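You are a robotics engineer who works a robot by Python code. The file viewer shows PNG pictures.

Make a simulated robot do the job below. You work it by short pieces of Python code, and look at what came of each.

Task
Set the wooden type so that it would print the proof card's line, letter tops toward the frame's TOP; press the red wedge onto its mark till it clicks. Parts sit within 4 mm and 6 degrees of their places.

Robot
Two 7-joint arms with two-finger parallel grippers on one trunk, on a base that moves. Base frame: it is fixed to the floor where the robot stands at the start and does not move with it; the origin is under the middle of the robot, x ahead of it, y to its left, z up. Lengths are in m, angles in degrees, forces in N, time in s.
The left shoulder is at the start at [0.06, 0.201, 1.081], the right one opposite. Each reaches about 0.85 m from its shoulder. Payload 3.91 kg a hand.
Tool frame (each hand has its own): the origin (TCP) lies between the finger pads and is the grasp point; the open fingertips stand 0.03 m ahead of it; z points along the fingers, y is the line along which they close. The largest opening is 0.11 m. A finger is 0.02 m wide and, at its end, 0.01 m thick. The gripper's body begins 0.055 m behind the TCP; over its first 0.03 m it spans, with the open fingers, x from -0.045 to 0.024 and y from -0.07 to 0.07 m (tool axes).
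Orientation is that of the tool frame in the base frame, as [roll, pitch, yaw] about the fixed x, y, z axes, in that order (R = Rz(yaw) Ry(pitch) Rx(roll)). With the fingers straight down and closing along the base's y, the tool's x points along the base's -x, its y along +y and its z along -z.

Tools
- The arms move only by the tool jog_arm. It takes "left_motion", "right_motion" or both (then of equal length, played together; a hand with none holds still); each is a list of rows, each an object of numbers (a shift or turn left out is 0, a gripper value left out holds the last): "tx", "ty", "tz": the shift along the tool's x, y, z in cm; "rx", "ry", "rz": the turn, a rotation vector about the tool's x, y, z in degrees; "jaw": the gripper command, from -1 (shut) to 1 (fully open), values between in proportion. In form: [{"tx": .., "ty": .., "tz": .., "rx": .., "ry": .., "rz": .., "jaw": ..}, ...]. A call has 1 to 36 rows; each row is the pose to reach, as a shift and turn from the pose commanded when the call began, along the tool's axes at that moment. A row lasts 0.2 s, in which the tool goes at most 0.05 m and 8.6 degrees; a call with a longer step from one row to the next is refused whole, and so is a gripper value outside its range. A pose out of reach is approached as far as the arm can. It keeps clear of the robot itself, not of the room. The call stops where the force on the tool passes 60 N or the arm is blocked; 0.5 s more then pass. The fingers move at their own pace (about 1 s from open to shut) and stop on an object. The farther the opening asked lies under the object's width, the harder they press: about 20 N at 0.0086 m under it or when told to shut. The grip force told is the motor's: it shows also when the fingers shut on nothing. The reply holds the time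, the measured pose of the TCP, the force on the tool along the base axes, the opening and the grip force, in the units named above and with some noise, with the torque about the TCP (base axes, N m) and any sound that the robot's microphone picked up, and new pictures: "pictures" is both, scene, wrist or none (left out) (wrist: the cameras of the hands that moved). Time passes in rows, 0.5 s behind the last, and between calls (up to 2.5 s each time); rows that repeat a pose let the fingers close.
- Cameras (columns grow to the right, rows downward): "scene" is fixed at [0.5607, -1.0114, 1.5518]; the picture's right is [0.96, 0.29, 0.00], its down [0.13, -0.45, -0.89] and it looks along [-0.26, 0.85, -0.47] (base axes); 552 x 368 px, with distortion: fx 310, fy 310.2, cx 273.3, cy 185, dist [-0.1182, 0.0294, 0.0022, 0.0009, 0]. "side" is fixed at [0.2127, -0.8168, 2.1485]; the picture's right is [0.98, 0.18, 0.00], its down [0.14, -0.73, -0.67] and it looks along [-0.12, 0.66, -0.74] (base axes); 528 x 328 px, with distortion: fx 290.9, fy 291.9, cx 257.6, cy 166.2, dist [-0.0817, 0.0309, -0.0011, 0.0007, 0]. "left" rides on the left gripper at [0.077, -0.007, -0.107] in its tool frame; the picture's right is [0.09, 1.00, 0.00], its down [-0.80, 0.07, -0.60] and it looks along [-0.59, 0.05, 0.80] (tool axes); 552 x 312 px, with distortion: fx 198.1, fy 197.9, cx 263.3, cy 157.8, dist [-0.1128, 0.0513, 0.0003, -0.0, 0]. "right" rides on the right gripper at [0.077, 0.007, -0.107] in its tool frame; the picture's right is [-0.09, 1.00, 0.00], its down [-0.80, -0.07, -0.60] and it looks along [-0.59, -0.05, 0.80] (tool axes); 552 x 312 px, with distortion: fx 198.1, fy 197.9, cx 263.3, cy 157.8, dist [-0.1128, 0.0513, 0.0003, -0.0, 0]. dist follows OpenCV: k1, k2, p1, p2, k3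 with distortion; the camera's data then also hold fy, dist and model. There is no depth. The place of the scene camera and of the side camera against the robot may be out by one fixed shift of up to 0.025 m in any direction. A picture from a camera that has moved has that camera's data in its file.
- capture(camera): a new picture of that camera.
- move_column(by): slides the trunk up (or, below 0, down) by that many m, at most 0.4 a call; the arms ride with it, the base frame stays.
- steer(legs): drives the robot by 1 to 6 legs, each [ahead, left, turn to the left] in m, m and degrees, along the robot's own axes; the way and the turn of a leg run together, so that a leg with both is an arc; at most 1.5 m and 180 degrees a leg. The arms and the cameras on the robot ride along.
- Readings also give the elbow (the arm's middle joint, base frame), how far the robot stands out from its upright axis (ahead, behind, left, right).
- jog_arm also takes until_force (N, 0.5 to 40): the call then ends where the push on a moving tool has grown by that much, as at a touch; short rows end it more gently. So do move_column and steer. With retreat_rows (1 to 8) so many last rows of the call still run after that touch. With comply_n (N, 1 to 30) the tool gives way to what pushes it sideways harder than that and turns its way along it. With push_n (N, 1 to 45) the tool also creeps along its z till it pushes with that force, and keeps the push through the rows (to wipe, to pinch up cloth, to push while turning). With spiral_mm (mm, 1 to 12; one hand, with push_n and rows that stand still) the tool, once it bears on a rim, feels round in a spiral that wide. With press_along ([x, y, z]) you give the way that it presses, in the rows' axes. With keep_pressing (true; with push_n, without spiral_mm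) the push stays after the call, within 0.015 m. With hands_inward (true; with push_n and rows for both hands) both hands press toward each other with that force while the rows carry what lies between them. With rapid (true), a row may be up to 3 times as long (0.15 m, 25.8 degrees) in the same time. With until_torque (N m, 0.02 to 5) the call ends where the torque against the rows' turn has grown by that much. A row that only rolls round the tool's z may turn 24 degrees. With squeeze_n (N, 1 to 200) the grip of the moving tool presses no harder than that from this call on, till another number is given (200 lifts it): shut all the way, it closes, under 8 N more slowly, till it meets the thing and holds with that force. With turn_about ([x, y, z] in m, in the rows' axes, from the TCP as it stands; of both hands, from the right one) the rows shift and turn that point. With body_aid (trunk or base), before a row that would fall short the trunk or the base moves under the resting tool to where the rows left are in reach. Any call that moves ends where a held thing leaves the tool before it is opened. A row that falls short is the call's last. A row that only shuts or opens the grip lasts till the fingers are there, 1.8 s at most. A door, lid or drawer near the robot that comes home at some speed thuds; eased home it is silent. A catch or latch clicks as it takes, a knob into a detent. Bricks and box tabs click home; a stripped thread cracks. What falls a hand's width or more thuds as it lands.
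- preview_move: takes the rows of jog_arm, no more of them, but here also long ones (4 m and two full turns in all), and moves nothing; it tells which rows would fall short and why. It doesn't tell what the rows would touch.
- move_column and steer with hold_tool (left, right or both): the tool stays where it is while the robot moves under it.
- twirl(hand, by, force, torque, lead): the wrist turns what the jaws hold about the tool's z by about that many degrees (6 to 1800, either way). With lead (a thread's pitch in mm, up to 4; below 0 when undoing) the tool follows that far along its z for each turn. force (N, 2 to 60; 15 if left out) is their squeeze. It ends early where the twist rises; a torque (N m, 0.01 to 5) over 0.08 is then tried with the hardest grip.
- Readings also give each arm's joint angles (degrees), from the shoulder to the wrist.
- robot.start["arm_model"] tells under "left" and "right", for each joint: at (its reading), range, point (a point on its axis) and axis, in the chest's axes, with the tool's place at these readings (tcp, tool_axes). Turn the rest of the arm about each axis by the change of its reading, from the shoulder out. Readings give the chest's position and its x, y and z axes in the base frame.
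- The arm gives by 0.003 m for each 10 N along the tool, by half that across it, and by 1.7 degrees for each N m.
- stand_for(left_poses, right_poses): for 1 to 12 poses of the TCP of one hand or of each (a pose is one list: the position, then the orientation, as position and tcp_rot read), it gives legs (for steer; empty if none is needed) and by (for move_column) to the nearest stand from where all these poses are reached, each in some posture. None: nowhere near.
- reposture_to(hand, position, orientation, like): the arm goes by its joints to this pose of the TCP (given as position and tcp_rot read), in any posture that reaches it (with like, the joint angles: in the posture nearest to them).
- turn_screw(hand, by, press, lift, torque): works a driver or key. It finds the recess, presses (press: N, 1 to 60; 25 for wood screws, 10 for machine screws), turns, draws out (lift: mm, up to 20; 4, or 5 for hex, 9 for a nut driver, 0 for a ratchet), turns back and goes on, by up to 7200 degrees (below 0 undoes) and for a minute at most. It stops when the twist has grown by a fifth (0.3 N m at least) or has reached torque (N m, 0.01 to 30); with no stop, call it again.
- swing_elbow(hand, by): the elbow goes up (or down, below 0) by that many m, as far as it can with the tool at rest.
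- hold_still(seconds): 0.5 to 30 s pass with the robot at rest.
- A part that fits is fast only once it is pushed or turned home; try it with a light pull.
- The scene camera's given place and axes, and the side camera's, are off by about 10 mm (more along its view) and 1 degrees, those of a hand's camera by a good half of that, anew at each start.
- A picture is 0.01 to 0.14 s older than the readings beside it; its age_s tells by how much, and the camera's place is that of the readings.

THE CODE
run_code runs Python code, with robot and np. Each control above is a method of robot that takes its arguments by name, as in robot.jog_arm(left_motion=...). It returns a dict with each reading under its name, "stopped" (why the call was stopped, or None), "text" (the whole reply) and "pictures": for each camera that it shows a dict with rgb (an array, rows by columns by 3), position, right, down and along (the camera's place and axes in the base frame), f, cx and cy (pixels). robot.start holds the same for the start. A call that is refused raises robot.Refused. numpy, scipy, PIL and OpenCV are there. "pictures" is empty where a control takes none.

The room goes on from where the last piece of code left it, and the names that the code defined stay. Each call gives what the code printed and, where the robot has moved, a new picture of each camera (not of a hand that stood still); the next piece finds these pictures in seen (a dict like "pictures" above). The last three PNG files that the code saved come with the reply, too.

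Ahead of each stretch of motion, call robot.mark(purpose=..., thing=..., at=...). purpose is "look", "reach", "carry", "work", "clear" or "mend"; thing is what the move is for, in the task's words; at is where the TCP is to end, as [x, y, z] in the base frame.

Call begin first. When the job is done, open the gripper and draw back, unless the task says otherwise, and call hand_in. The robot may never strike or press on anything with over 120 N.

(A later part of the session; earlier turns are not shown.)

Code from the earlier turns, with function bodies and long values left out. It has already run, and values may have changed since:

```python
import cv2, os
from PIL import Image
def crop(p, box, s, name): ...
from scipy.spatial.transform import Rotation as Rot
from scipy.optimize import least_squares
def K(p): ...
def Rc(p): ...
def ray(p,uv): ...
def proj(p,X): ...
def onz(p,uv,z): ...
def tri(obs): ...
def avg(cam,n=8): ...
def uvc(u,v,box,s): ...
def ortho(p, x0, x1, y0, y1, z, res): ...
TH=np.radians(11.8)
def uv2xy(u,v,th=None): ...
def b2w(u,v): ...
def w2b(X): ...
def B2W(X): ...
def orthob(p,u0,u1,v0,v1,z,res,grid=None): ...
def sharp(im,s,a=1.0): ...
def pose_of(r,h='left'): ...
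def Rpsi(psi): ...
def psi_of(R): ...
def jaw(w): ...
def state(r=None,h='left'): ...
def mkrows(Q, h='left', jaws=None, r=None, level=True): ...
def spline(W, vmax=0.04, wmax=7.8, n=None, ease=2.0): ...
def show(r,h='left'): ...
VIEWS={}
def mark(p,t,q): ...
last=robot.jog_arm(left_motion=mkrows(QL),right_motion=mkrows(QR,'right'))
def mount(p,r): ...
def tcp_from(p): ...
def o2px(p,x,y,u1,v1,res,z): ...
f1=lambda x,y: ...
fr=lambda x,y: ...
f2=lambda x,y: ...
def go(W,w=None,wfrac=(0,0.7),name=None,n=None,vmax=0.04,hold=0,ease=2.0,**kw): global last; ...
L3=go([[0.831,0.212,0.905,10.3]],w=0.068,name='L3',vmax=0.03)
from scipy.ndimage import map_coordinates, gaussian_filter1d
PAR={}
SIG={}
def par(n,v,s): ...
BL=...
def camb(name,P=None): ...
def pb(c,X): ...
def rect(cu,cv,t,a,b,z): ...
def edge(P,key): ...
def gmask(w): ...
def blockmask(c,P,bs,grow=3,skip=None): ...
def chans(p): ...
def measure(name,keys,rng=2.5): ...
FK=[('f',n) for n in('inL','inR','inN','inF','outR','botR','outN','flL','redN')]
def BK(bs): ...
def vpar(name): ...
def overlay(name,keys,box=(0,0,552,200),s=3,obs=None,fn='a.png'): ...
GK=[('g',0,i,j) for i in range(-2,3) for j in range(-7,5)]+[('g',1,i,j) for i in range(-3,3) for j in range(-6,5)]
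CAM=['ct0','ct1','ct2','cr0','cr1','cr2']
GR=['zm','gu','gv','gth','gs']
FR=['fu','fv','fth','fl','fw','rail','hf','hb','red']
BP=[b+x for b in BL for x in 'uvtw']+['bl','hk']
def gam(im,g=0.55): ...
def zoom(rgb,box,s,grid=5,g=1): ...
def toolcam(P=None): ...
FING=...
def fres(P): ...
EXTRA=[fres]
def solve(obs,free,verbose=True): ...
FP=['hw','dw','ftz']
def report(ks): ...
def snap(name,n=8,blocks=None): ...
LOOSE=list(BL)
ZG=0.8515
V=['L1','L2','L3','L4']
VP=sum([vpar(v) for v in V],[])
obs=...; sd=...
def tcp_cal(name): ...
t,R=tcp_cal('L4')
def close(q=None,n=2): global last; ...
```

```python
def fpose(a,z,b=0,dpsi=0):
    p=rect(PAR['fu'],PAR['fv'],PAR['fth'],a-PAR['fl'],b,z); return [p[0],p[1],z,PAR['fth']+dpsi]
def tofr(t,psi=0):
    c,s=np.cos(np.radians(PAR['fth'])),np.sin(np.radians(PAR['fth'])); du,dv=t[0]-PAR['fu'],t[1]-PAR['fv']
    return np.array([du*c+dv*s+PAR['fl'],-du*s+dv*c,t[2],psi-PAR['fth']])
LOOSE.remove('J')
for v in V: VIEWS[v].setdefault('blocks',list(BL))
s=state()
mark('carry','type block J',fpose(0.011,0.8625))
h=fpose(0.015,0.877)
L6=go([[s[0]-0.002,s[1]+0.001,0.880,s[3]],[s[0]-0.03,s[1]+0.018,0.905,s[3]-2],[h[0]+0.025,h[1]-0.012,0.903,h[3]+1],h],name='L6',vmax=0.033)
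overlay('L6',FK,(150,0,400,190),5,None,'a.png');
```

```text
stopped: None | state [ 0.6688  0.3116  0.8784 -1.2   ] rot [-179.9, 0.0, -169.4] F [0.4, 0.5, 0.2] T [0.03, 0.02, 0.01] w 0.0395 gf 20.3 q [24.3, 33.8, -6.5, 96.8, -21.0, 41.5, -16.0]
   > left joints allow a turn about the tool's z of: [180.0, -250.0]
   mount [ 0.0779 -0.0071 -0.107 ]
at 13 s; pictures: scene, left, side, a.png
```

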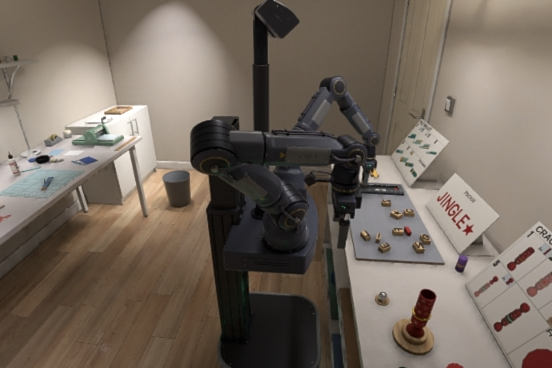

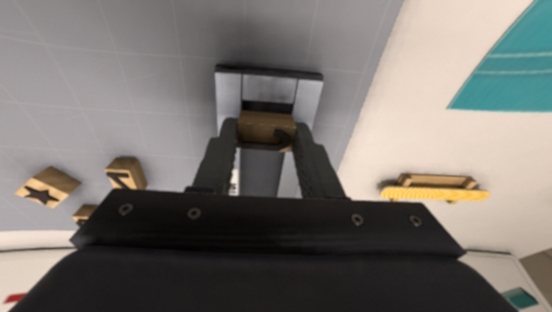

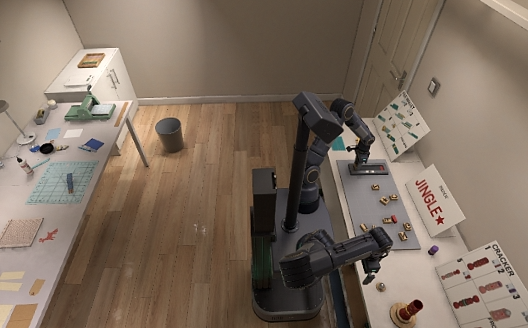

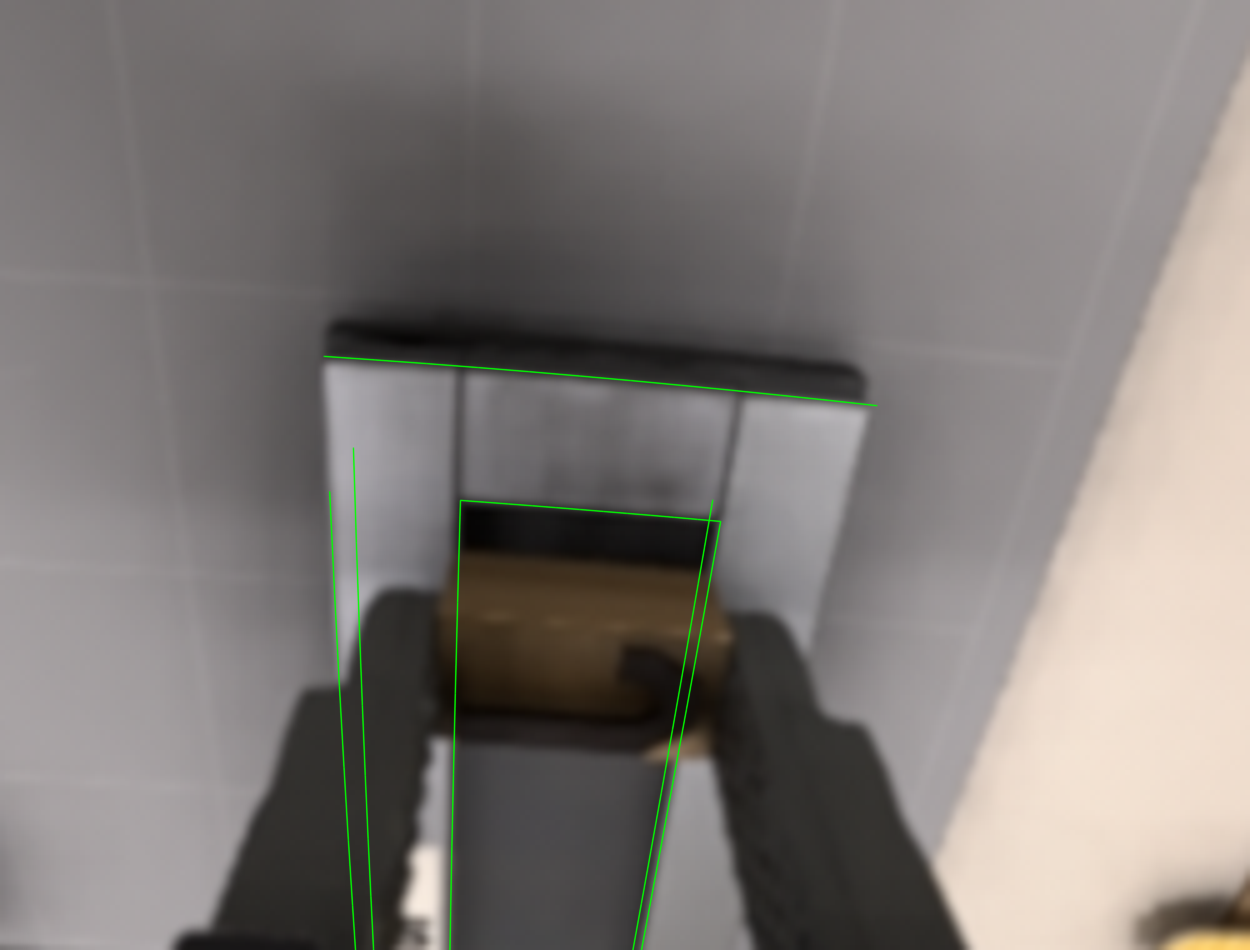

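```python
import inspect
_edge0=edge
def edge(P,key):
    if key[0]=='f' and key[1][:2] in('sm','iL','iR'):
        f=lambda a,b,h:rect(P['fu'],P['fv'],P['fth'],a,b,P['zm']+h); L,W,r,H=P['fl'],P['fw'],P['rail'],P['hf']; e=.002
        n=key[1]
        if n=='smL': return f(-L-r,P['fws'],H),f(-L,P['fws'],H),f(-L-r,W+e,H)
        if n=='smR': return f(-L-r,-P['fws'],H),f(-L,-P['fws'],H),f(-L-r,-W-e,H)
        if n=='smFL': return f(L+r,P['fws'],H),f(L,P['fws'],H),f(L+r,W+e,H)
        if n=='smFR': return f(L+r,-P['fws'],H),f(L,-P['fws'],H),f(L+r,-W-e,H)
        if n[:2]=='iL': a=-L+key[2]*2*L/12; return f(a,W,H),f(a+2*L/12,W,H),f(a,W+e,H)
        if n[:2]=='iR': a=-L+key[2]*2*L/12; return f(a,-W,H),f(a+2*L/12,-W,H),f(a,-W-e,H)
    return _edge0(P,key)
par('fws',0.0205,0.002)
def seams(name,rng=2):
    c=camb(name); l=chans(c)['l']; gm=gmask(c['w'])|c.get('extra',0); out=[]
    for n_ in('smL','smR','smFL','smFR'):
        key=('f',n_);A,B,C=edge(PAR,key)
        cc=(B2W(np.array([A,B]))-c['position'])@Rc(c).T
        if (cc[:,2]<0.02).any() or (cc[:,2]>0.2).any() or (np.abs(cc[:,:2]/cc[:,2:])>1.4).any(): continue
        for t0 in(.12,.32,.52,.72):
            ts=np.linspace(t0,t0+.18,7); uv=pb(c,A+(B-A)*ts[:,None])
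            if (uv<5).any() or (uv[:,0]>546).any() or (uv[:,1]>300).any() or gm[uv[:,1].round().astype(int),uv[:,0].round().astype(int)].any(): continue
            d=uv[-1]-uv[0]; n=np.array([-d[1],d[0]])/np.linalg.norm(d); ss=np.arange(-6,6.01,.125); pts=uv[:,None]+ss[None,:,None]*n
            g=gaussian_filter1d(map_coordinates(l,[pts[...,1],pts[...,0]],order=1).mean(0),6,order=2,mode='nearest')
            sel=np.where(np.abs(ss)<=rng)[0]; i=sel[np.argmax(g[sel])]
            if i in(sel[0],sel[-1]): continue
            out.append((name,key,ts[3],uv[3]+ss[i]*n,n,'ridge'))
    return out
FK2=[k for k in FK if k[1] not in('inL','inR')]+[('f',n,i) for n in('iL','iR') for i in range(12)]
def heldmask(name,w,x0=0.0,zb=0.042,ht=0.024):
    m=np.zeros((312,552),np.uint8); tc=toolcam()
    X=np.array([[x0+sa*(w/2+.001),sb*0.021,z] for sa in(-1,1) for sb in(-1,1) for z in(zb,zb-ht)])
    cv2.fillConvexPoly(m,cv2.convexHull(proj(tc,X).round().astype(np.int32)),1); VIEWS[name]['extra']=cv2.dilate(m,np.ones((5,5),np.uint8))
def allobs(v,rng,bl=True): return measure(v,GK+FK2+(BK(VIEWS[v]['blocks']) if bl else []),rng)+seams(v,rng)
heldmask('L6',0.022); heldmask('L5',0.022); VIEWS['L5']['blocks']=list(LOOSE)
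V=['L1','L2','L3','L4','L5','L6']; VP=sum([vpar(v) for v in V],[])
for rng in (2.5,2):
    obs=sum([allobs(v,rng) for v in V],[]); sd=solve(obs,CAM+GR+VP+FR+BP+FP+['bias','biasc','fws'])
report(CAM+GR+FR+FP+['bl','hk','bias','biasc','fws']+vpar('L6'))
t,R=tcp_cal('L6'); print('cal',tofr(t,psi_of(R)),'read',tofr(state(),state()[3]),Rot.from_matrix(R).as_euler('xyz',degrees=True))
overlay('L6',FK,(190,50,350,190),7,obs,'a.png')
def held_overlay(name,w,x0=0,y0=0,zb=0.041,ht=0.02,box=(220,95,315,165),s=13,fn='b.png',g=0.55,l=0.04):
    im=zoom(VIEWS[name]['rgb'],box,s,g=g); tc=toolcam()
    for z in(zb,zb-ht):
        X=np.array([[x0+a*w/2,y0+b*l/2,z] for a,b in((1,1),(1,-1),(-1,-1),(-1,1))]); uv=(proj(tc,X)-box[:2]+.5)*s
        cv2.polylines(im,[uv.astype(np.int32)],True,(0,255,0),1)
    Image.fromarray(im).save(fn)
held_overlay('L6',0.022,-0.001)
```

```text
n 1199 rms px 0.232 median 0.121
n 1199 rms px 0.227 median 0.121
{'ct0': (-0.0025, 0.0003), 'ct1': (0.0003, 0.0004), 'ct2': (0.009, 0.0013), 'cr0': (0.005, 0.0011), 'cr1': (-0.0077, 0.0014), 'cr2': (-0.0113, 0.0016), 'zm': (0.8101, 0.0012), 'gu': (0.7231, 0.0007), 'gv': (0.1405, 0.0004), 'gth': (-1.2869, 0.1107), 'gs': (0.0501, 0.0001), 'fu': (0.747, 0.0006), 'fv': (0.3106, 0.0004), 'fth': (-1.5228, 0.1212), 'fl': (0.0953, 0.0002), 'fw': (0.0203, 0.0001), 'rail': (0.0199, 0.0001), 'hf': (0.0209, 0.0001), 'hb': (0.0114, 0.0001), 'red': (0.0165, 0.0002), 'hw': (0.0097, 0.0002), 'dw': (0.0004, 0.0004), 'ftz': (0.0298, 0.0005), 'bl': (0.041, 0.0001), 'hk': (0.0199, 0.0001), 'bias': (-0.0868, 0.0374), 'biasc': (-0.3648, 0.0691), 'fws': (0.0202, 0.0001), 'L6t0': (0.0011, 0.0003), 'L6t1': (-0.0002, 0.0003), 'L6t2': (-0.0001, 0.0003), 'L6r0': (0.0007, 0.0012), 'L6r1': (0.0006, 0.001), 'L6r2': (-0.0003, 0.0009)}
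cal [ 1.66335937e-02 -4.58492477e-04  8.78392286e-01  3.86918745e-01] read [ 0.01706416 -0.00106139  0.8784      0.32278103] [-1.79965205e+02 -6.33034286e-02 -1.69335882e+02]
at 13 s; pictures: a.png, b.png
```

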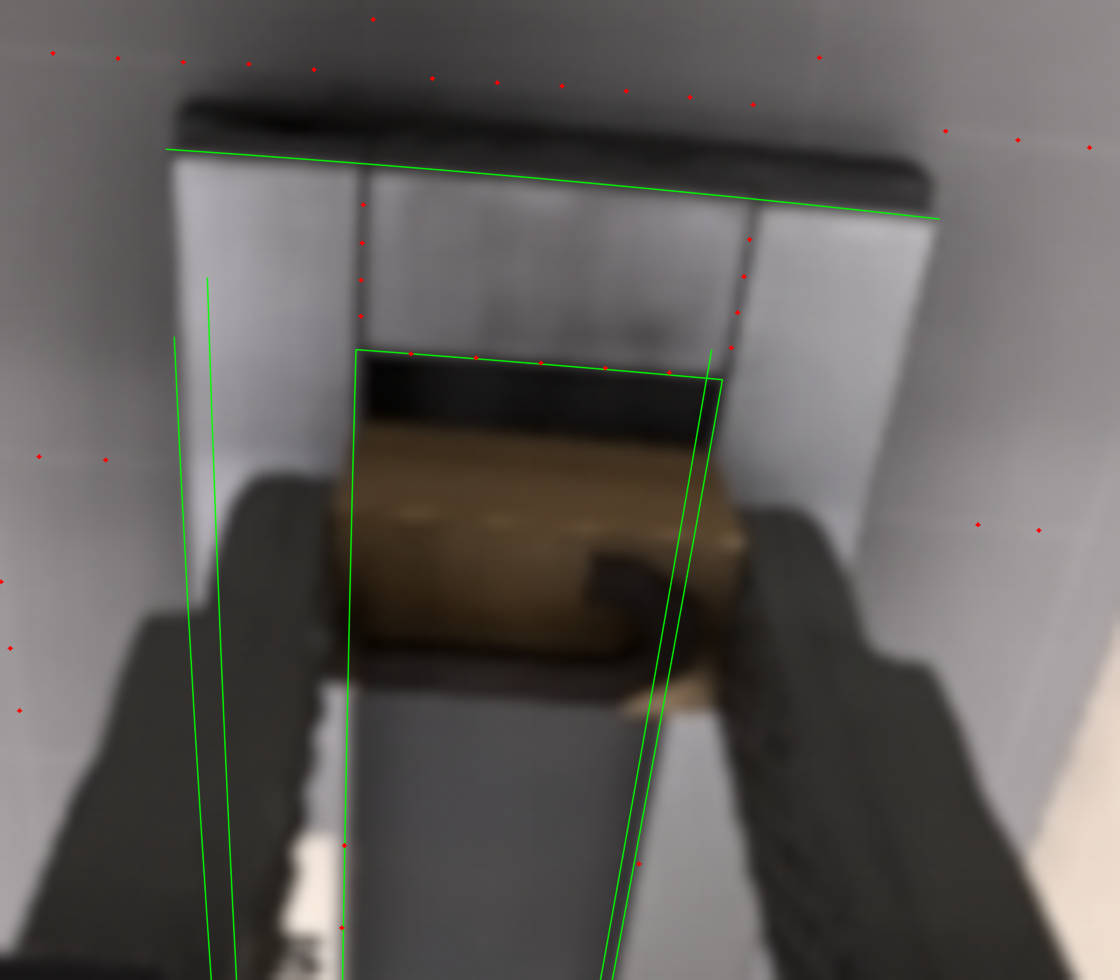

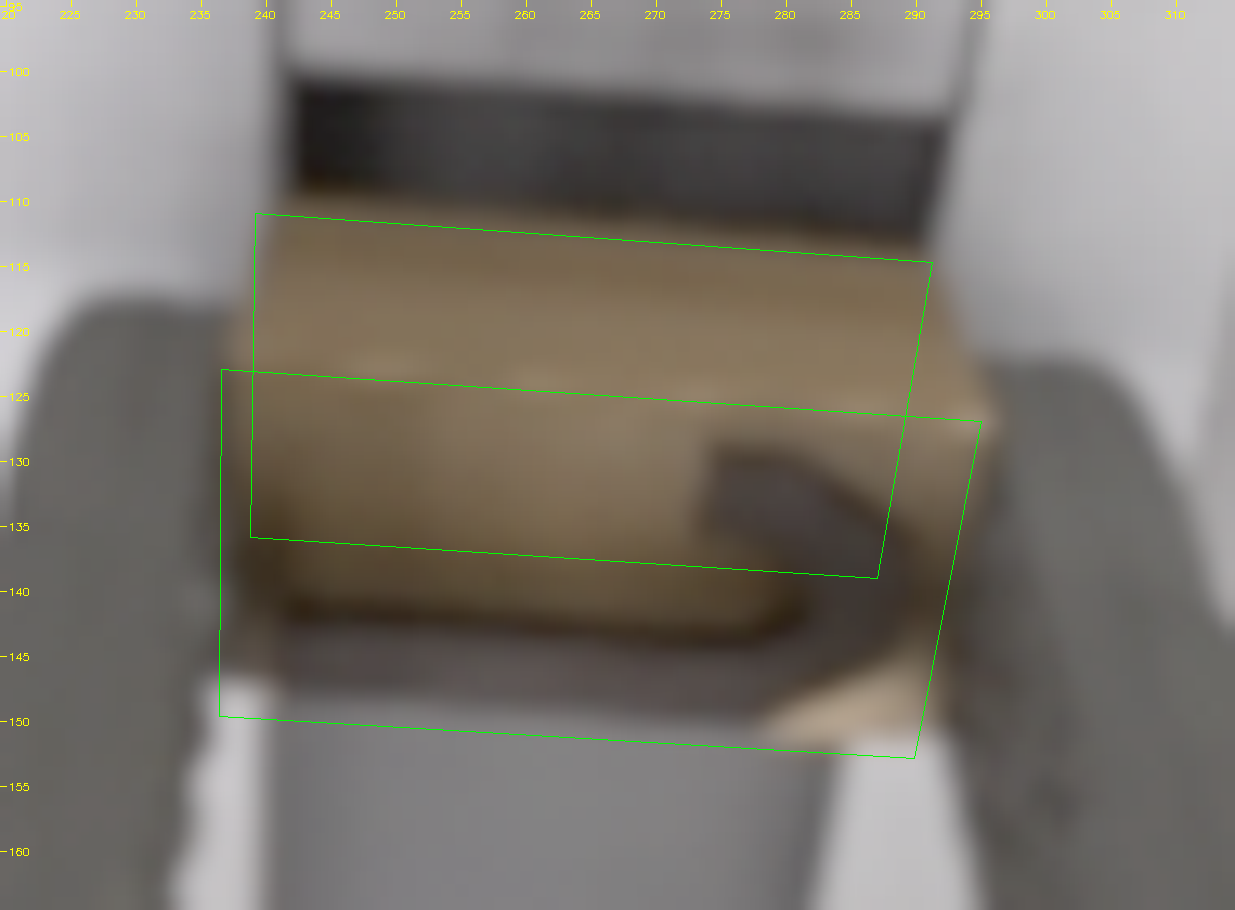

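```python
YB=0.0005   # a held block's centre in the modelled tool frame
def rel(steps,jaws=None,**kw):
    # steps: rows of (da,db,dz,dpsi) in the frame's axes, from the present pose
    global last
    p0,R0=pose_of(last); Rf=Rot.from_euler('z',TH+np.radians(PAR['fth'])).as_matrix(); rows=[]
    for i,s in enumerate(steps):
        t=R0.T@Rf@np.array(s[:3])*100
        row=dict(tx=float(t[0]),ty=float(t[1]),tz=float(t[2]),rz=float(-s[3]))
        if jaws is not None and jaws[i] is not None: row['jaw']=float(jaws[i])
        rows.append(row)
    last=robot.jog_arm(left_motion=rows,**kw); show(last); s=state(); print('   frame coords',tofr(s,s[3]).round(4))
def locate(name,held=None,x0=0,extra=None):
    global sd
    snap(name)
    if held: heldmask(name,held,x0)
    if extra is not None: VIEWS[name]['extra']=VIEWS[name].get('extra',0)|extra(name)
    for k in vpar(name): SIG[k]=(0,SIG[k][1]*1.5)
    for rng in(2.5,1.5):
        obs=allobs(name,rng,False); sd=solve(obs,vpar(name),False)
    t,R=tcp_cal(name); f=tofr(t,psi_of(R)); print('   seen at',f.round(4),'n',len(obs),'tilt',Rot.from_matrix(Rpsi(psi_of(R)).T@R).as_rotvec(degrees=True).round(2)); VIEWS[name]['obs']=obs
    return f
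dz=0.8635-0.8784
rel([(-0.001,0,-0.003,-0.35),(-0.0015,0,-0.006,-0.35),(-0.0015,0,-0.009,-0.35),(-0.0015,0,-0.012,-0.35),(-0.0015,0,dz,-0.35)],until_force=6,comply_n=2)
f=locate('L7',0.022)
held_overlay('L7',0.021,-0.0005,YB,fn='a.png',box=(200,60,340,170),s=9)
```

```text
stopped: stopped in row 5 (left hand): the force on the tool changed by as much as was asked; the commanded pose now lies on the row's line, as far along as the tool got | state [ 0.667   0.3117  0.8715 -1.7   ] rot [180.0, -0.1, -169.9] F [0.5, -0.5, -0.3] T [0.0, -0.03, 0.01] w 0.0395 gf 19.0 q [24.6, 34.6, -6.6, 97.1, -21.2, 40.4, -16.3]
   > left joints allow a turn about the tool's z of: [180.0, -250.0]
   > stopped in row 5 (left hand): the force on the tool changed by as much as was asked; the commanded pose now lies on the row's line, as far along as the tool got
   frame coords [ 0.0153 -0.0011  0.8715 -0.1772]
   seen at [ 0.0148 -0.0011  0.8704 -0.049 ] n 151 tilt [0.03 0.14 0.  ]
at 14 s; pictures: scene, left, side, a.png
```

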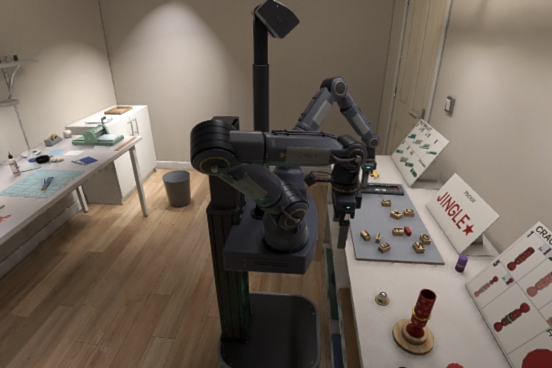

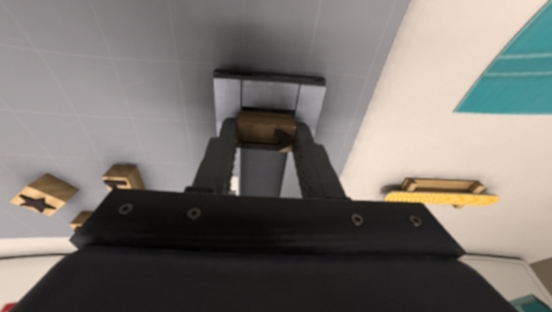

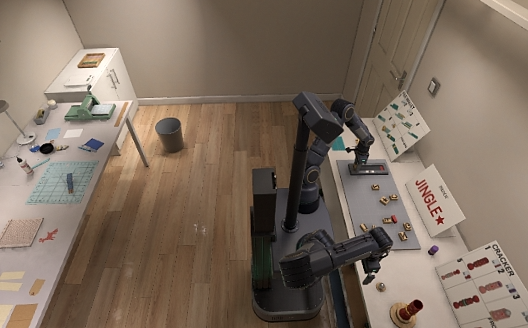

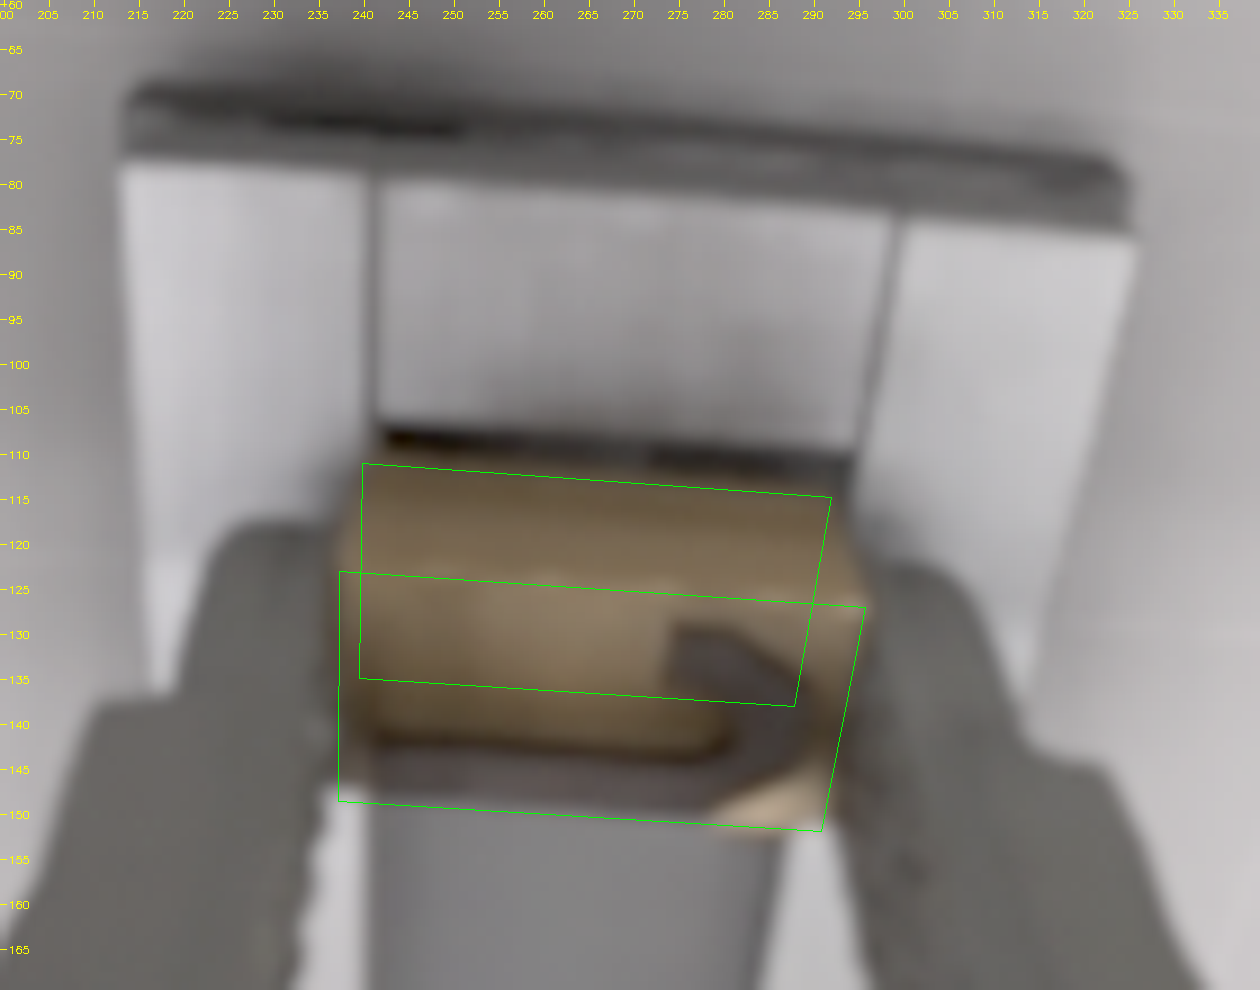

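```python
def toolortho(name,z,xr=(-0.06,0.05),yr=(-0.05,0.05),res=0.0001):
    tc=toolcam(); xs=np.arange(xr[0],xr[1],res); ys=np.arange(yr[1],yr[0],-res)
    Y,X=np.meshgrid(ys,xs); uv=proj(tc,np.c_[X.ravel(),Y.ravel(),np.full(X.size,z)]).astype(np.float32)
    return cv2.remap(VIEWS[name]['rgb'].astype(np.float32),uv[:,0].reshape(X.shape),uv[:,1].reshape(X.shape),cv2.INTER_CUBIC),xs,ys
def peak(g,ys,y0,r=0.002):
    sel=np.where(np.abs(ys-y0)<r)[0]; i=sel[np.argmax(g[sel])]; return ys[i]
for name,zt in(('L6',0.8784),('L7',0.8707)):
    im,xs,ys=toolortho(name,zt-0.831); l=im.mean(2)
    for x0,x1 in((0.026,0.032),(0.019,0.025)):
        pr=l[(xs>x0)&(xs<x1)].mean(0); g=gaussian_filter1d(pr,6,order=2); g1=gaussian_filter1d(pr,6,order=1)
        a,b=peak(g,ys,0.021),peak(g,ys,-0.02); c_,d=peak(g1,ys,0.041),peak(-g1,ys,-0.039)
        print(name,'seams',np.round([a,b,(a+b)/2,a-b],4),'outer',np.round([c_,d,(c_+d)/2,c_-d],4))
    for x0,x1 in((-0.035,-0.028),(-0.05,-0.04),(-0.06,-0.05)):
        pr=l[(xs>x0)&(xs<x1)].mean(0); g1=gaussian_filter1d(pr,4,order=1); a,b=peak(-g1,ys,0.021),peak(g1,ys,-0.0195,0.0015)
        print(name,'inner',np.round([a,b,(a+b)/2,a-b],4))
    # finger backs (the wide step) as a symmetric feature
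im,xs,ys=toolortho('L7',0.8707-0.831); A=gam(np.clip(im,0,255),0.6)
im2,_,_=toolortho('L7',0.021,xr=(-0.02,0.025)); B=gam(np.clip(im2,0,255),0.5)
for I_ in(A,B):
    for y in(-0.02,0,0.02): X=int(round((0.05-y)/0.0001)); I_[::6,X]=(0,255,0)
Image.fromarray(A).save('a.png');Image.fromarray(B).save('b.png')
```

```text
L6 seams [ 0.0213 -0.0193  0.001   0.0406] outer [ 0.0406 -0.0386  0.001   0.0792]
L6 seams [ 0.0213 -0.0193  0.001   0.0406] outer [ 0.0405 -0.0387  0.0009  0.0792]
L6 inner [ 0.0213 -0.0198  0.0007  0.0411]
L6 inner [ 0.0212 -0.0198  0.0007  0.041 ]
L6 inner [ 0.0211 -0.0202  0.0004  0.0413]
L7 seams [ 0.0218 -0.0189  0.0014  0.0407] outer [ 0.041  -0.0383  0.0013  0.0793]
L7 seams [ 0.0219 -0.0189  0.0015  0.0408] outer [ 0.0411 -0.0382  0.0014  0.0793]
L7 inner [ 0.0222 -0.0188  0.0017  0.041 ]
L7 inner [ 0.0223 -0.0187  0.0018  0.041 ]
L7 inner [ 0.0223 -0.0189  0.0017  0.0412]
at 14 s; pictures: a.png, b.png
```

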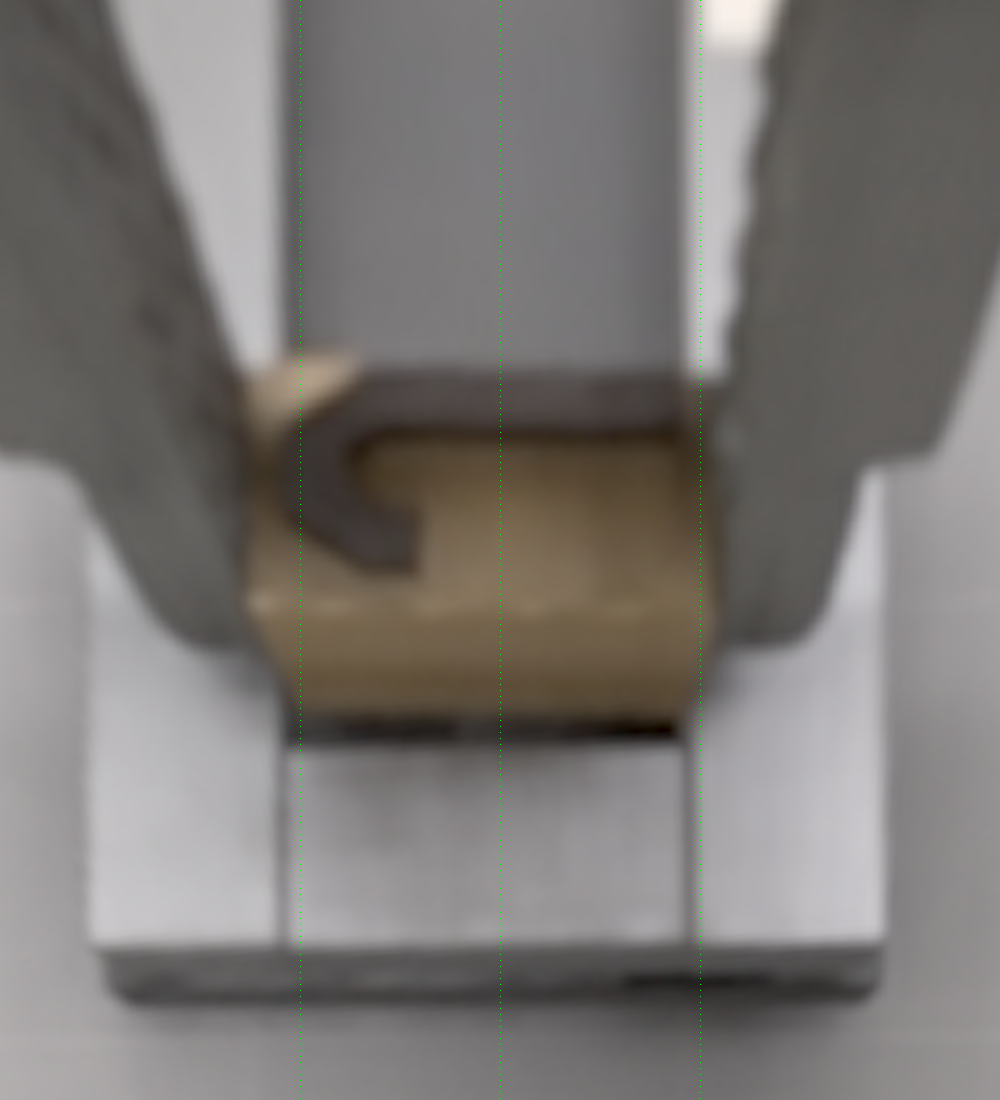

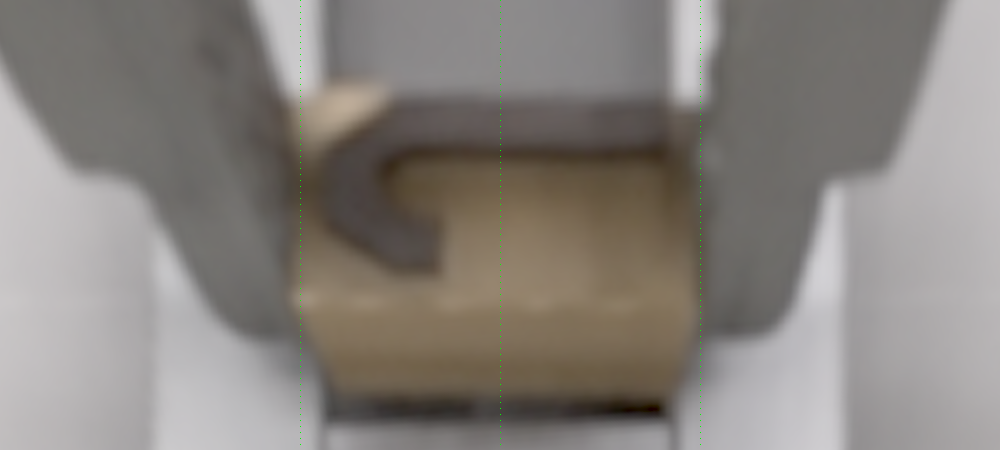

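```python
def slot(name,zt,xs_=((-0.035,-0.028),(-0.05,-0.04),(-0.06,-0.05)),seam=None,outer=((0.014,0.02),(0.02,0.03))):
    im,xs,ys=toolortho(name,zt-0.831,xr=(-0.07,0.06)); l=im.mean(2); o=[]
    for x0,x1 in xs_:
        pr=l[(xs>x0)&(xs<x1)].mean(0); g1=gaussian_filter1d(pr,4,order=1); a,b=peak(-g1,ys,0.021,0.003),peak(g1,ys,-0.020,0.003); o.append(('in',x0,round((a+b)*500,2),round((a-b)*1000,1)))
    for x0,x1 in outer:
        pr=l[(xs>x0)&(xs<x1)].mean(0); g1=gaussian_filter1d(pr,6,order=1); a,b=peak(g1,ys,0.040,0.003),peak(-g1,ys,-0.039,0.003); o.append(('out',x0,round((a+b)*500,2),round((a-b)*1000,1)))
    print('   slot centre, width (mm):',[(k,x,float(c),float(w)) for k,x,c,w in o])
    return im
mark('carry','type block J',fpose(0.011,0.8625))
rel([(0,0.0011,0.0005,0),(0,0.0011,0.0,0),(0,0.0011,-0.002,0),(-0.0005,0.0011,-0.0045,0),(-0.001,0.0011,-0.0075,0)],until_force=6)
f=locate('L8',0.022); im=slot('L8',f[2])
Image.fromarray(gam(np.clip(im,0,255),0.6)).save('a.png')
```

```text
stopped: stopped in row 5 (left hand): the force on the tool changed by as much as was asked; the commanded pose now lies on the row's line, as far along as the tool got | state [ 0.6658  0.3138  0.8647 -1.7   ] rot [180.0, -0.1, -169.9] F [0.3, 1.1, -0.6] T [0.03, 0.0, 0.02] w 0.0395 gf 20.2 q [24.9, 35.3, -6.7, 97.1, -21.3, 39.5, -16.5]
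   > left joints allow a turn about the tool's z of: [180.0, -250.0]
   > stopped in row 5 (left hand): the force on the tool changed by as much as was asked; the commanded pose now lies on the row's line, as far along as the tool got
   frame coords [ 0.0141  0.001   0.8647 -0.1772]
   seen at [ 0.0139  0.      0.8646 -0.065 ] n 145 tilt [ 0.    0.13 -0.  ]
   slot centre, width (mm): [('in', -0.035, 0.6, 41.0), ('in', -0.05, 0.65, 40.9), ('in', -0.06, 0.65, 41.1), ('out', 0.014, 0.3, 79.2), ('out', 0.02, 0.25, 79.1)]
at 16 s; pictures: scene, left, side, a.png
```

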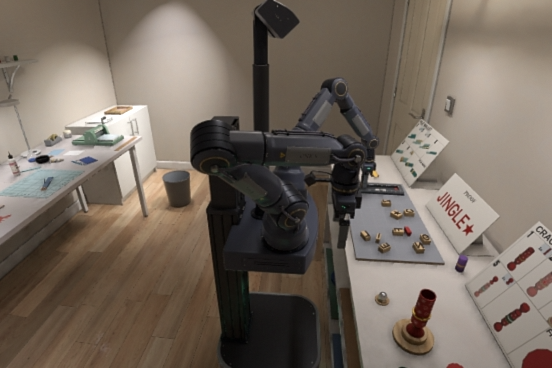

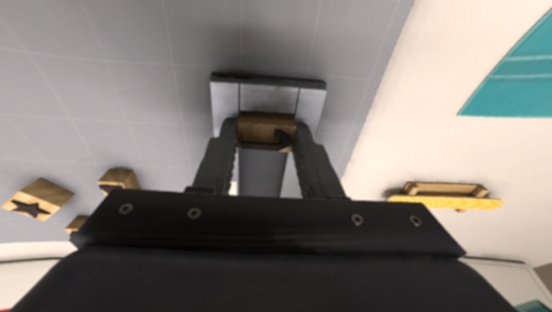

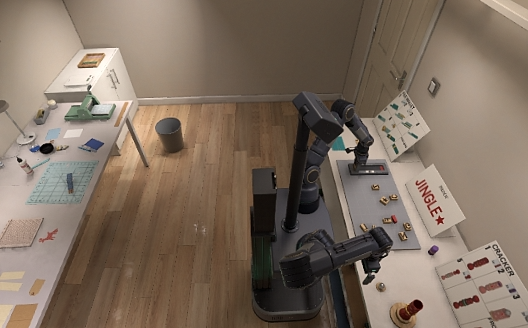

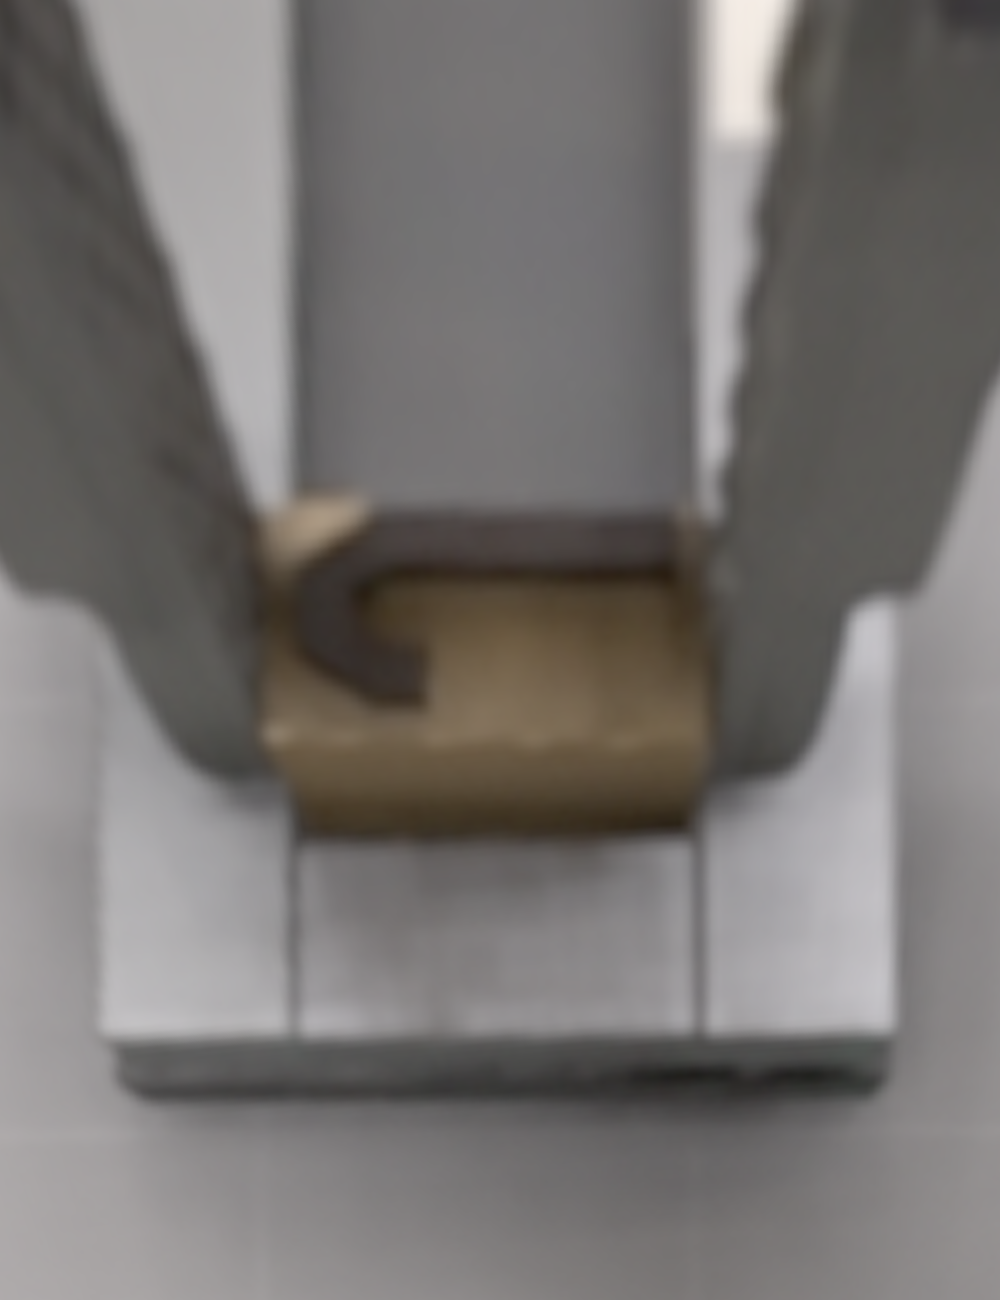

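```python
print([ (n,tcp_cal(n)[0].round(4)) for n in('L5','L6','L7','L8')])
rel([(-0.002,0,0,0),(-0.0035,0,0,0),(-0.005,0,0,0),(-0.006,0,0,0)],until_force=4)
f=locate('L9',0.022); im=slot('L9',f[2])
ims=[zoom(VIEWS[n]['rgb'],(225,100,310,160),8,g=0.55) for n in('L6','L7','L8','L9')]
Image.fromarray(np.vstack([np.hstack(ims[:2]),np.hstack(ims[2:])])).save('a.png')
```

```text
[('L5', array([0.8447, 0.2136, 0.8509])), ('L6', array([0.6683, 0.3122, 0.8784])), ('L7', array([0.6665, 0.3117, 0.8704])), ('L8', array([0.6656, 0.3128, 0.8646]))]
stopped: stopped in row 4 (left hand): the force on the tool changed by as much as was asked; the commanded pose now lies on the row's line, as far along as the tool got | state [ 0.6628  0.3141  0.8655 -1.6   ] rot [-179.9, 0.0, -169.8] F [0.7, 0.2, -0.1] T [-0.05, -0.04, 0.03] w 0.0395 gf 20.5 q [25.1, 35.0, -6.8, 97.6, -21.3, 39.2, -16.6]
   > left joints allow a turn about the tool's z of: [180.0, -250.0]
   > stopped in row 4 (left hand): the force on the tool changed by as much as was asked; the commanded pose now lies on the row's line, as far along as the tool got
   frame coords [ 0.0111  0.0012  0.8655 -0.0772]
   seen at [1.170e-02 1.000e-04 8.645e-01 1.550e-02] n 146 tilt [-0.01 -0.02 -0.  ]
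   slot centre, width (mm): [('in', -0.035, 0.5, 40.8), ('in', -0.05, 0.55, 40.9), ('in', -0.06, 0.55, 40.9), ('out', 0.014, 0.25, 79.3), ('out', 0.02, 0.2, 79.2)]
at 17 s; pictures: scene, side, a.png
```

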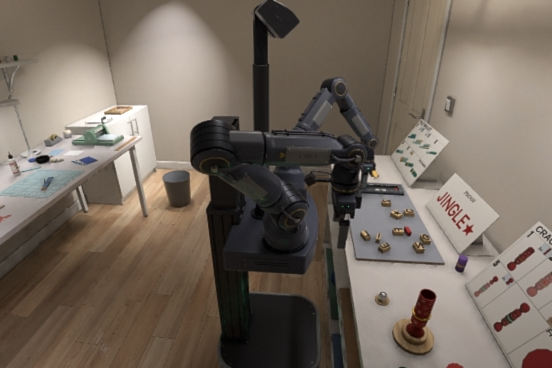

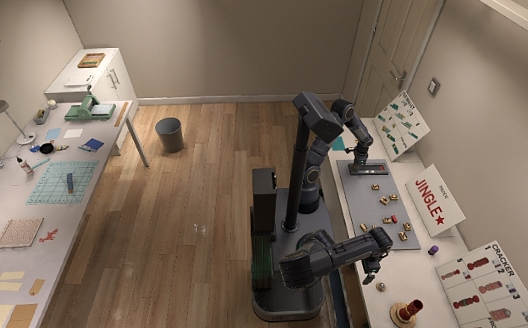

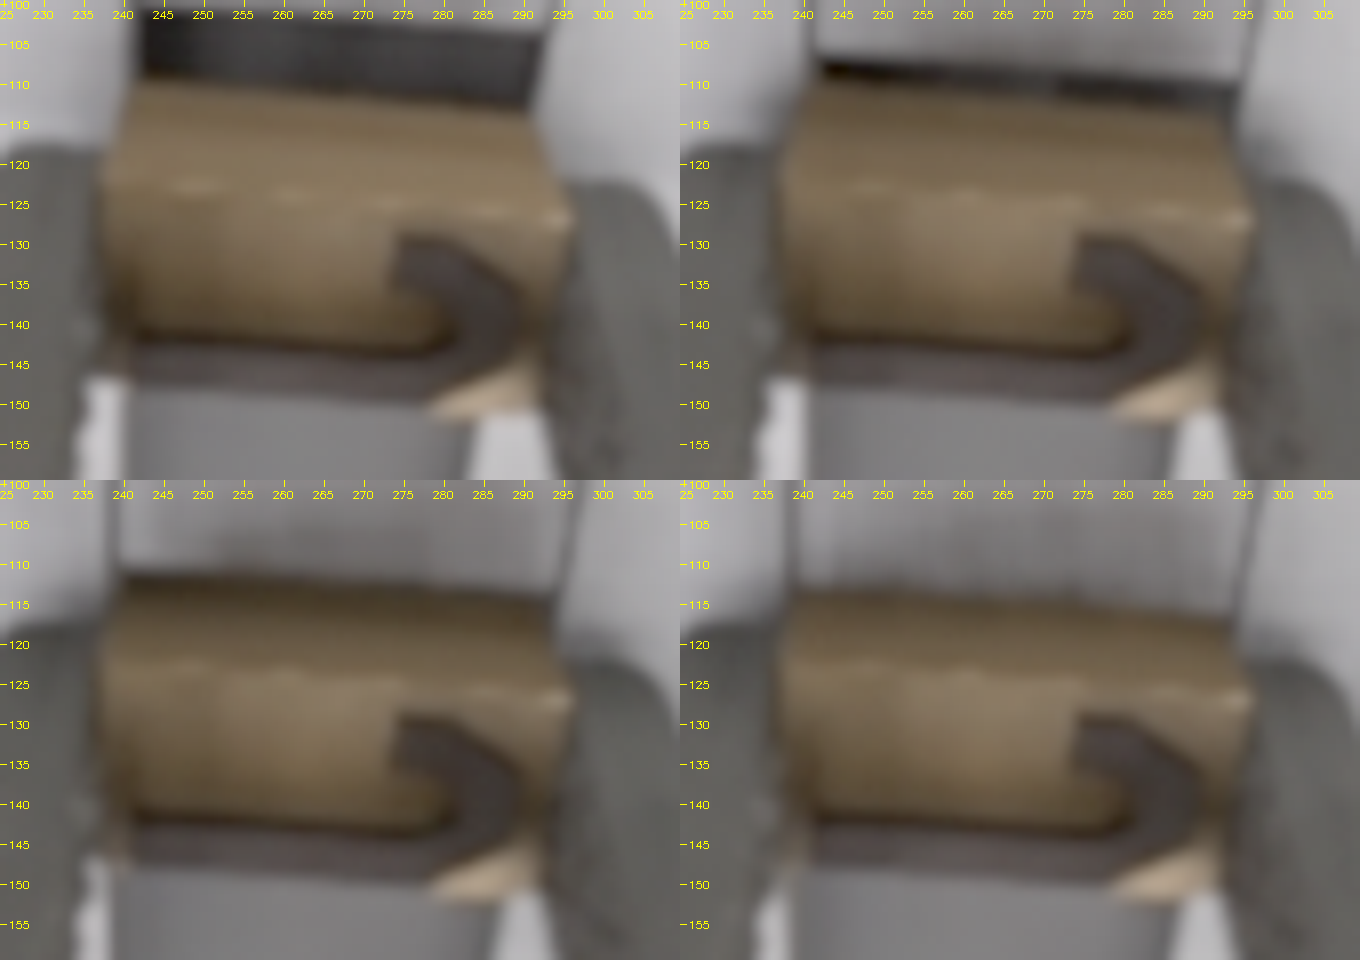

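```python
rel([(0,0,-0.0015,0),(-0.0003,0,-0.003,0)])
f=locate('L10',0.022); im=slot('L10',f[2])
ims=[zoom(VIEWS[n]['rgb'],(225,100,310,160),8,g=0.55) for n in('L9','L10')]
Image.fromarray(np.hstack(ims)).save('a.png')
```

```text
stopped: None | state [ 0.6634  0.3127  0.8624 -1.6002] rot [-179.9, 0.2, -169.8] F [2.7, -0.2, 2.1] T [-0.04, -0.12, 0.06] w 0.0395 gf 19.8 q [25.2, 35.2, -6.8, 97.7, -21.2, 38.6, -16.6]
   > left joints allow a turn about the tool's z of: [180.0, -250.0]
   frame coords [ 1.160e-02 -2.000e-04  8.624e-01 -7.740e-02]
   seen at [1.160e-02 1.000e-04 8.627e-01 8.620e-02] n 141 tilt [ 0.05 -0.2   0.  ]
   slot centre, width (mm): [('in', -0.035, 0.5, 40.8), ('in', -0.05, 0.55, 40.9), ('in', -0.06, 0.5, 41.0), ('out', 0.014, 0.35, 79.3), ('out', 0.02, 0.3, 79.2)]
at 18 s; pictures: scene, side, a.png
```

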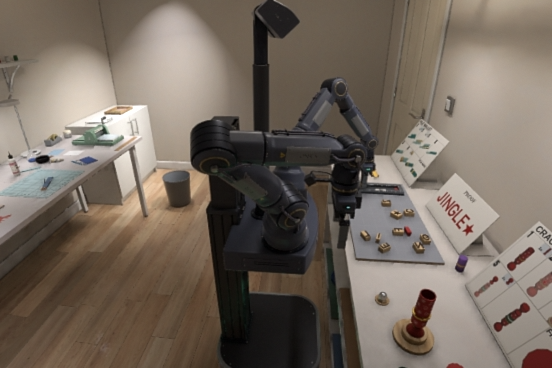

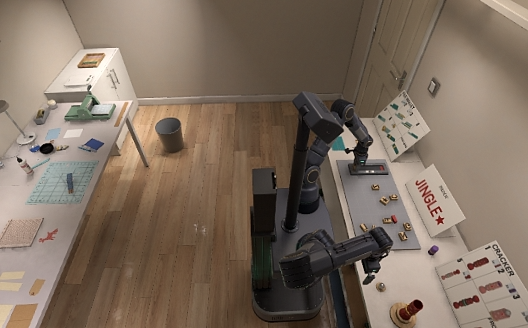

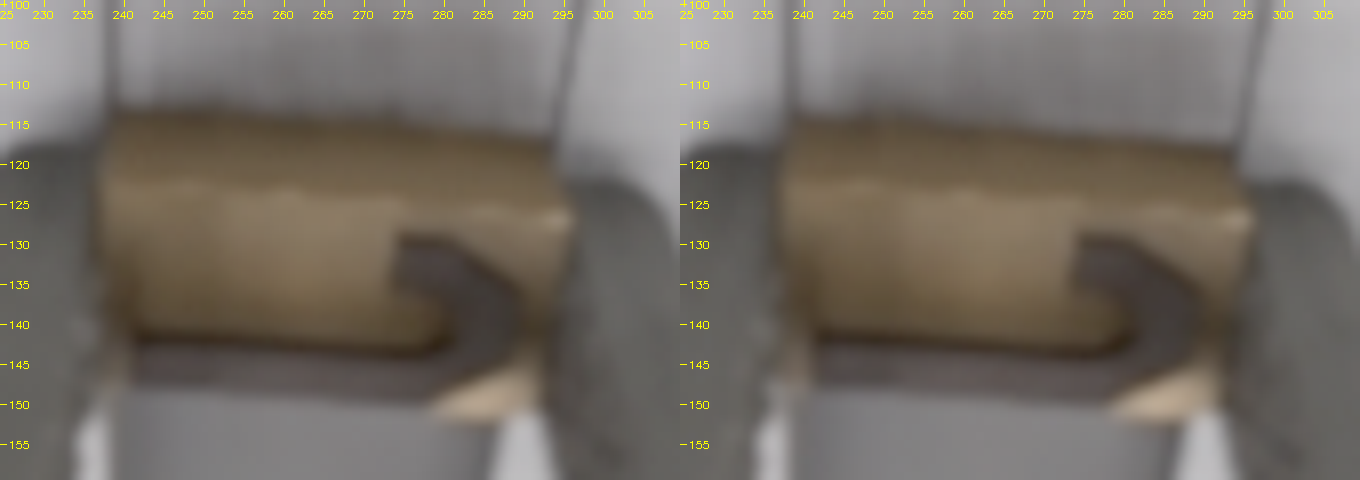

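```python
def gpose(b,z,psi=None,inset=None):
    psi=PAR[b+'t'] if psi is None else PAR[b+'t']+180*round((psi-PAR[b+'t'])/180)
    off=0 if inset is None else inset-PAR[b+'w']/2
    p=rect(PAR[b+'u'],PAR[b+'v'],psi,off,0,z); return [p[0],p[1],z,psi]
def release(thing,w=0.052,up=0.022,da=0.0):
    s=state(); mark('clear',thing,[s[0],s[1],s[2]+up])
    rel([(0,0,0,0),(da*.5,0,0.0005,0),(da,0,0.003,0),(da,0,up*.5,0),(da,0,up,0)],jaws=[jaw(w)]*5)
release('type block J')
L11=snap('L11')
s=state(); h=gpose('I',0.888,inset=0.0118); print(h)
mark('reach','type block I',gpose('I',ZG,inset=0.0118))
go([[s[0],s[1]-0.035,0.908,s[3]-1],[h[0],h[1]+0.05,0.912,h[3]+2],h],w=0.056,name='L12',vmax=0.042)
Image.fromarray(zoom(L11['rgb'],(190,50,350,170),7,g=0.7)).save('a.png')
overlay('L12',BK(['I','L','E','N','G','F']),(120,0,400,190),5,None,'b.png');
```

```text
stopped: None | state [ 0.6631  0.3133  0.8843 -1.6001] rot [-179.9, 0.1, -169.8] F [-1.1, -0.1, -0.3] T [-0.01, 0.04, 0.05] w 0.0526 gf 0.1 q [24.5, 32.5, -6.5, 97.7, -20.8, 41.7, -16.9]
   > left joints allow a turn about the tool's z of: [180.0, -250.0]
   frame coords [ 1.130e-02  5.000e-04  8.843e-01 -7.730e-02]
[np.float64(0.6592178975154713), np.float64(-0.10897403162351497), 0.888, np.float64(-20.14787262582126)]
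stopped: None | state [  0.6593  -0.1096   0.8865 -20.3997] rot [-179.9, -0.3, 171.4] F [0.2, 0.2, 0.6] T [0.0, -0.02, 0.0] w 0.0556 gf 0.1 q [-28.1, 50.1, -0.3, 101.2, -26.5, 41.7, 29.2]
   > left joints allow a turn about the tool's z of: [230.0, -210.0]
   mount [ 0.0771 -0.0058 -0.1077]
at 24 s; pictures: scene, left, side, a.png, b.png
```

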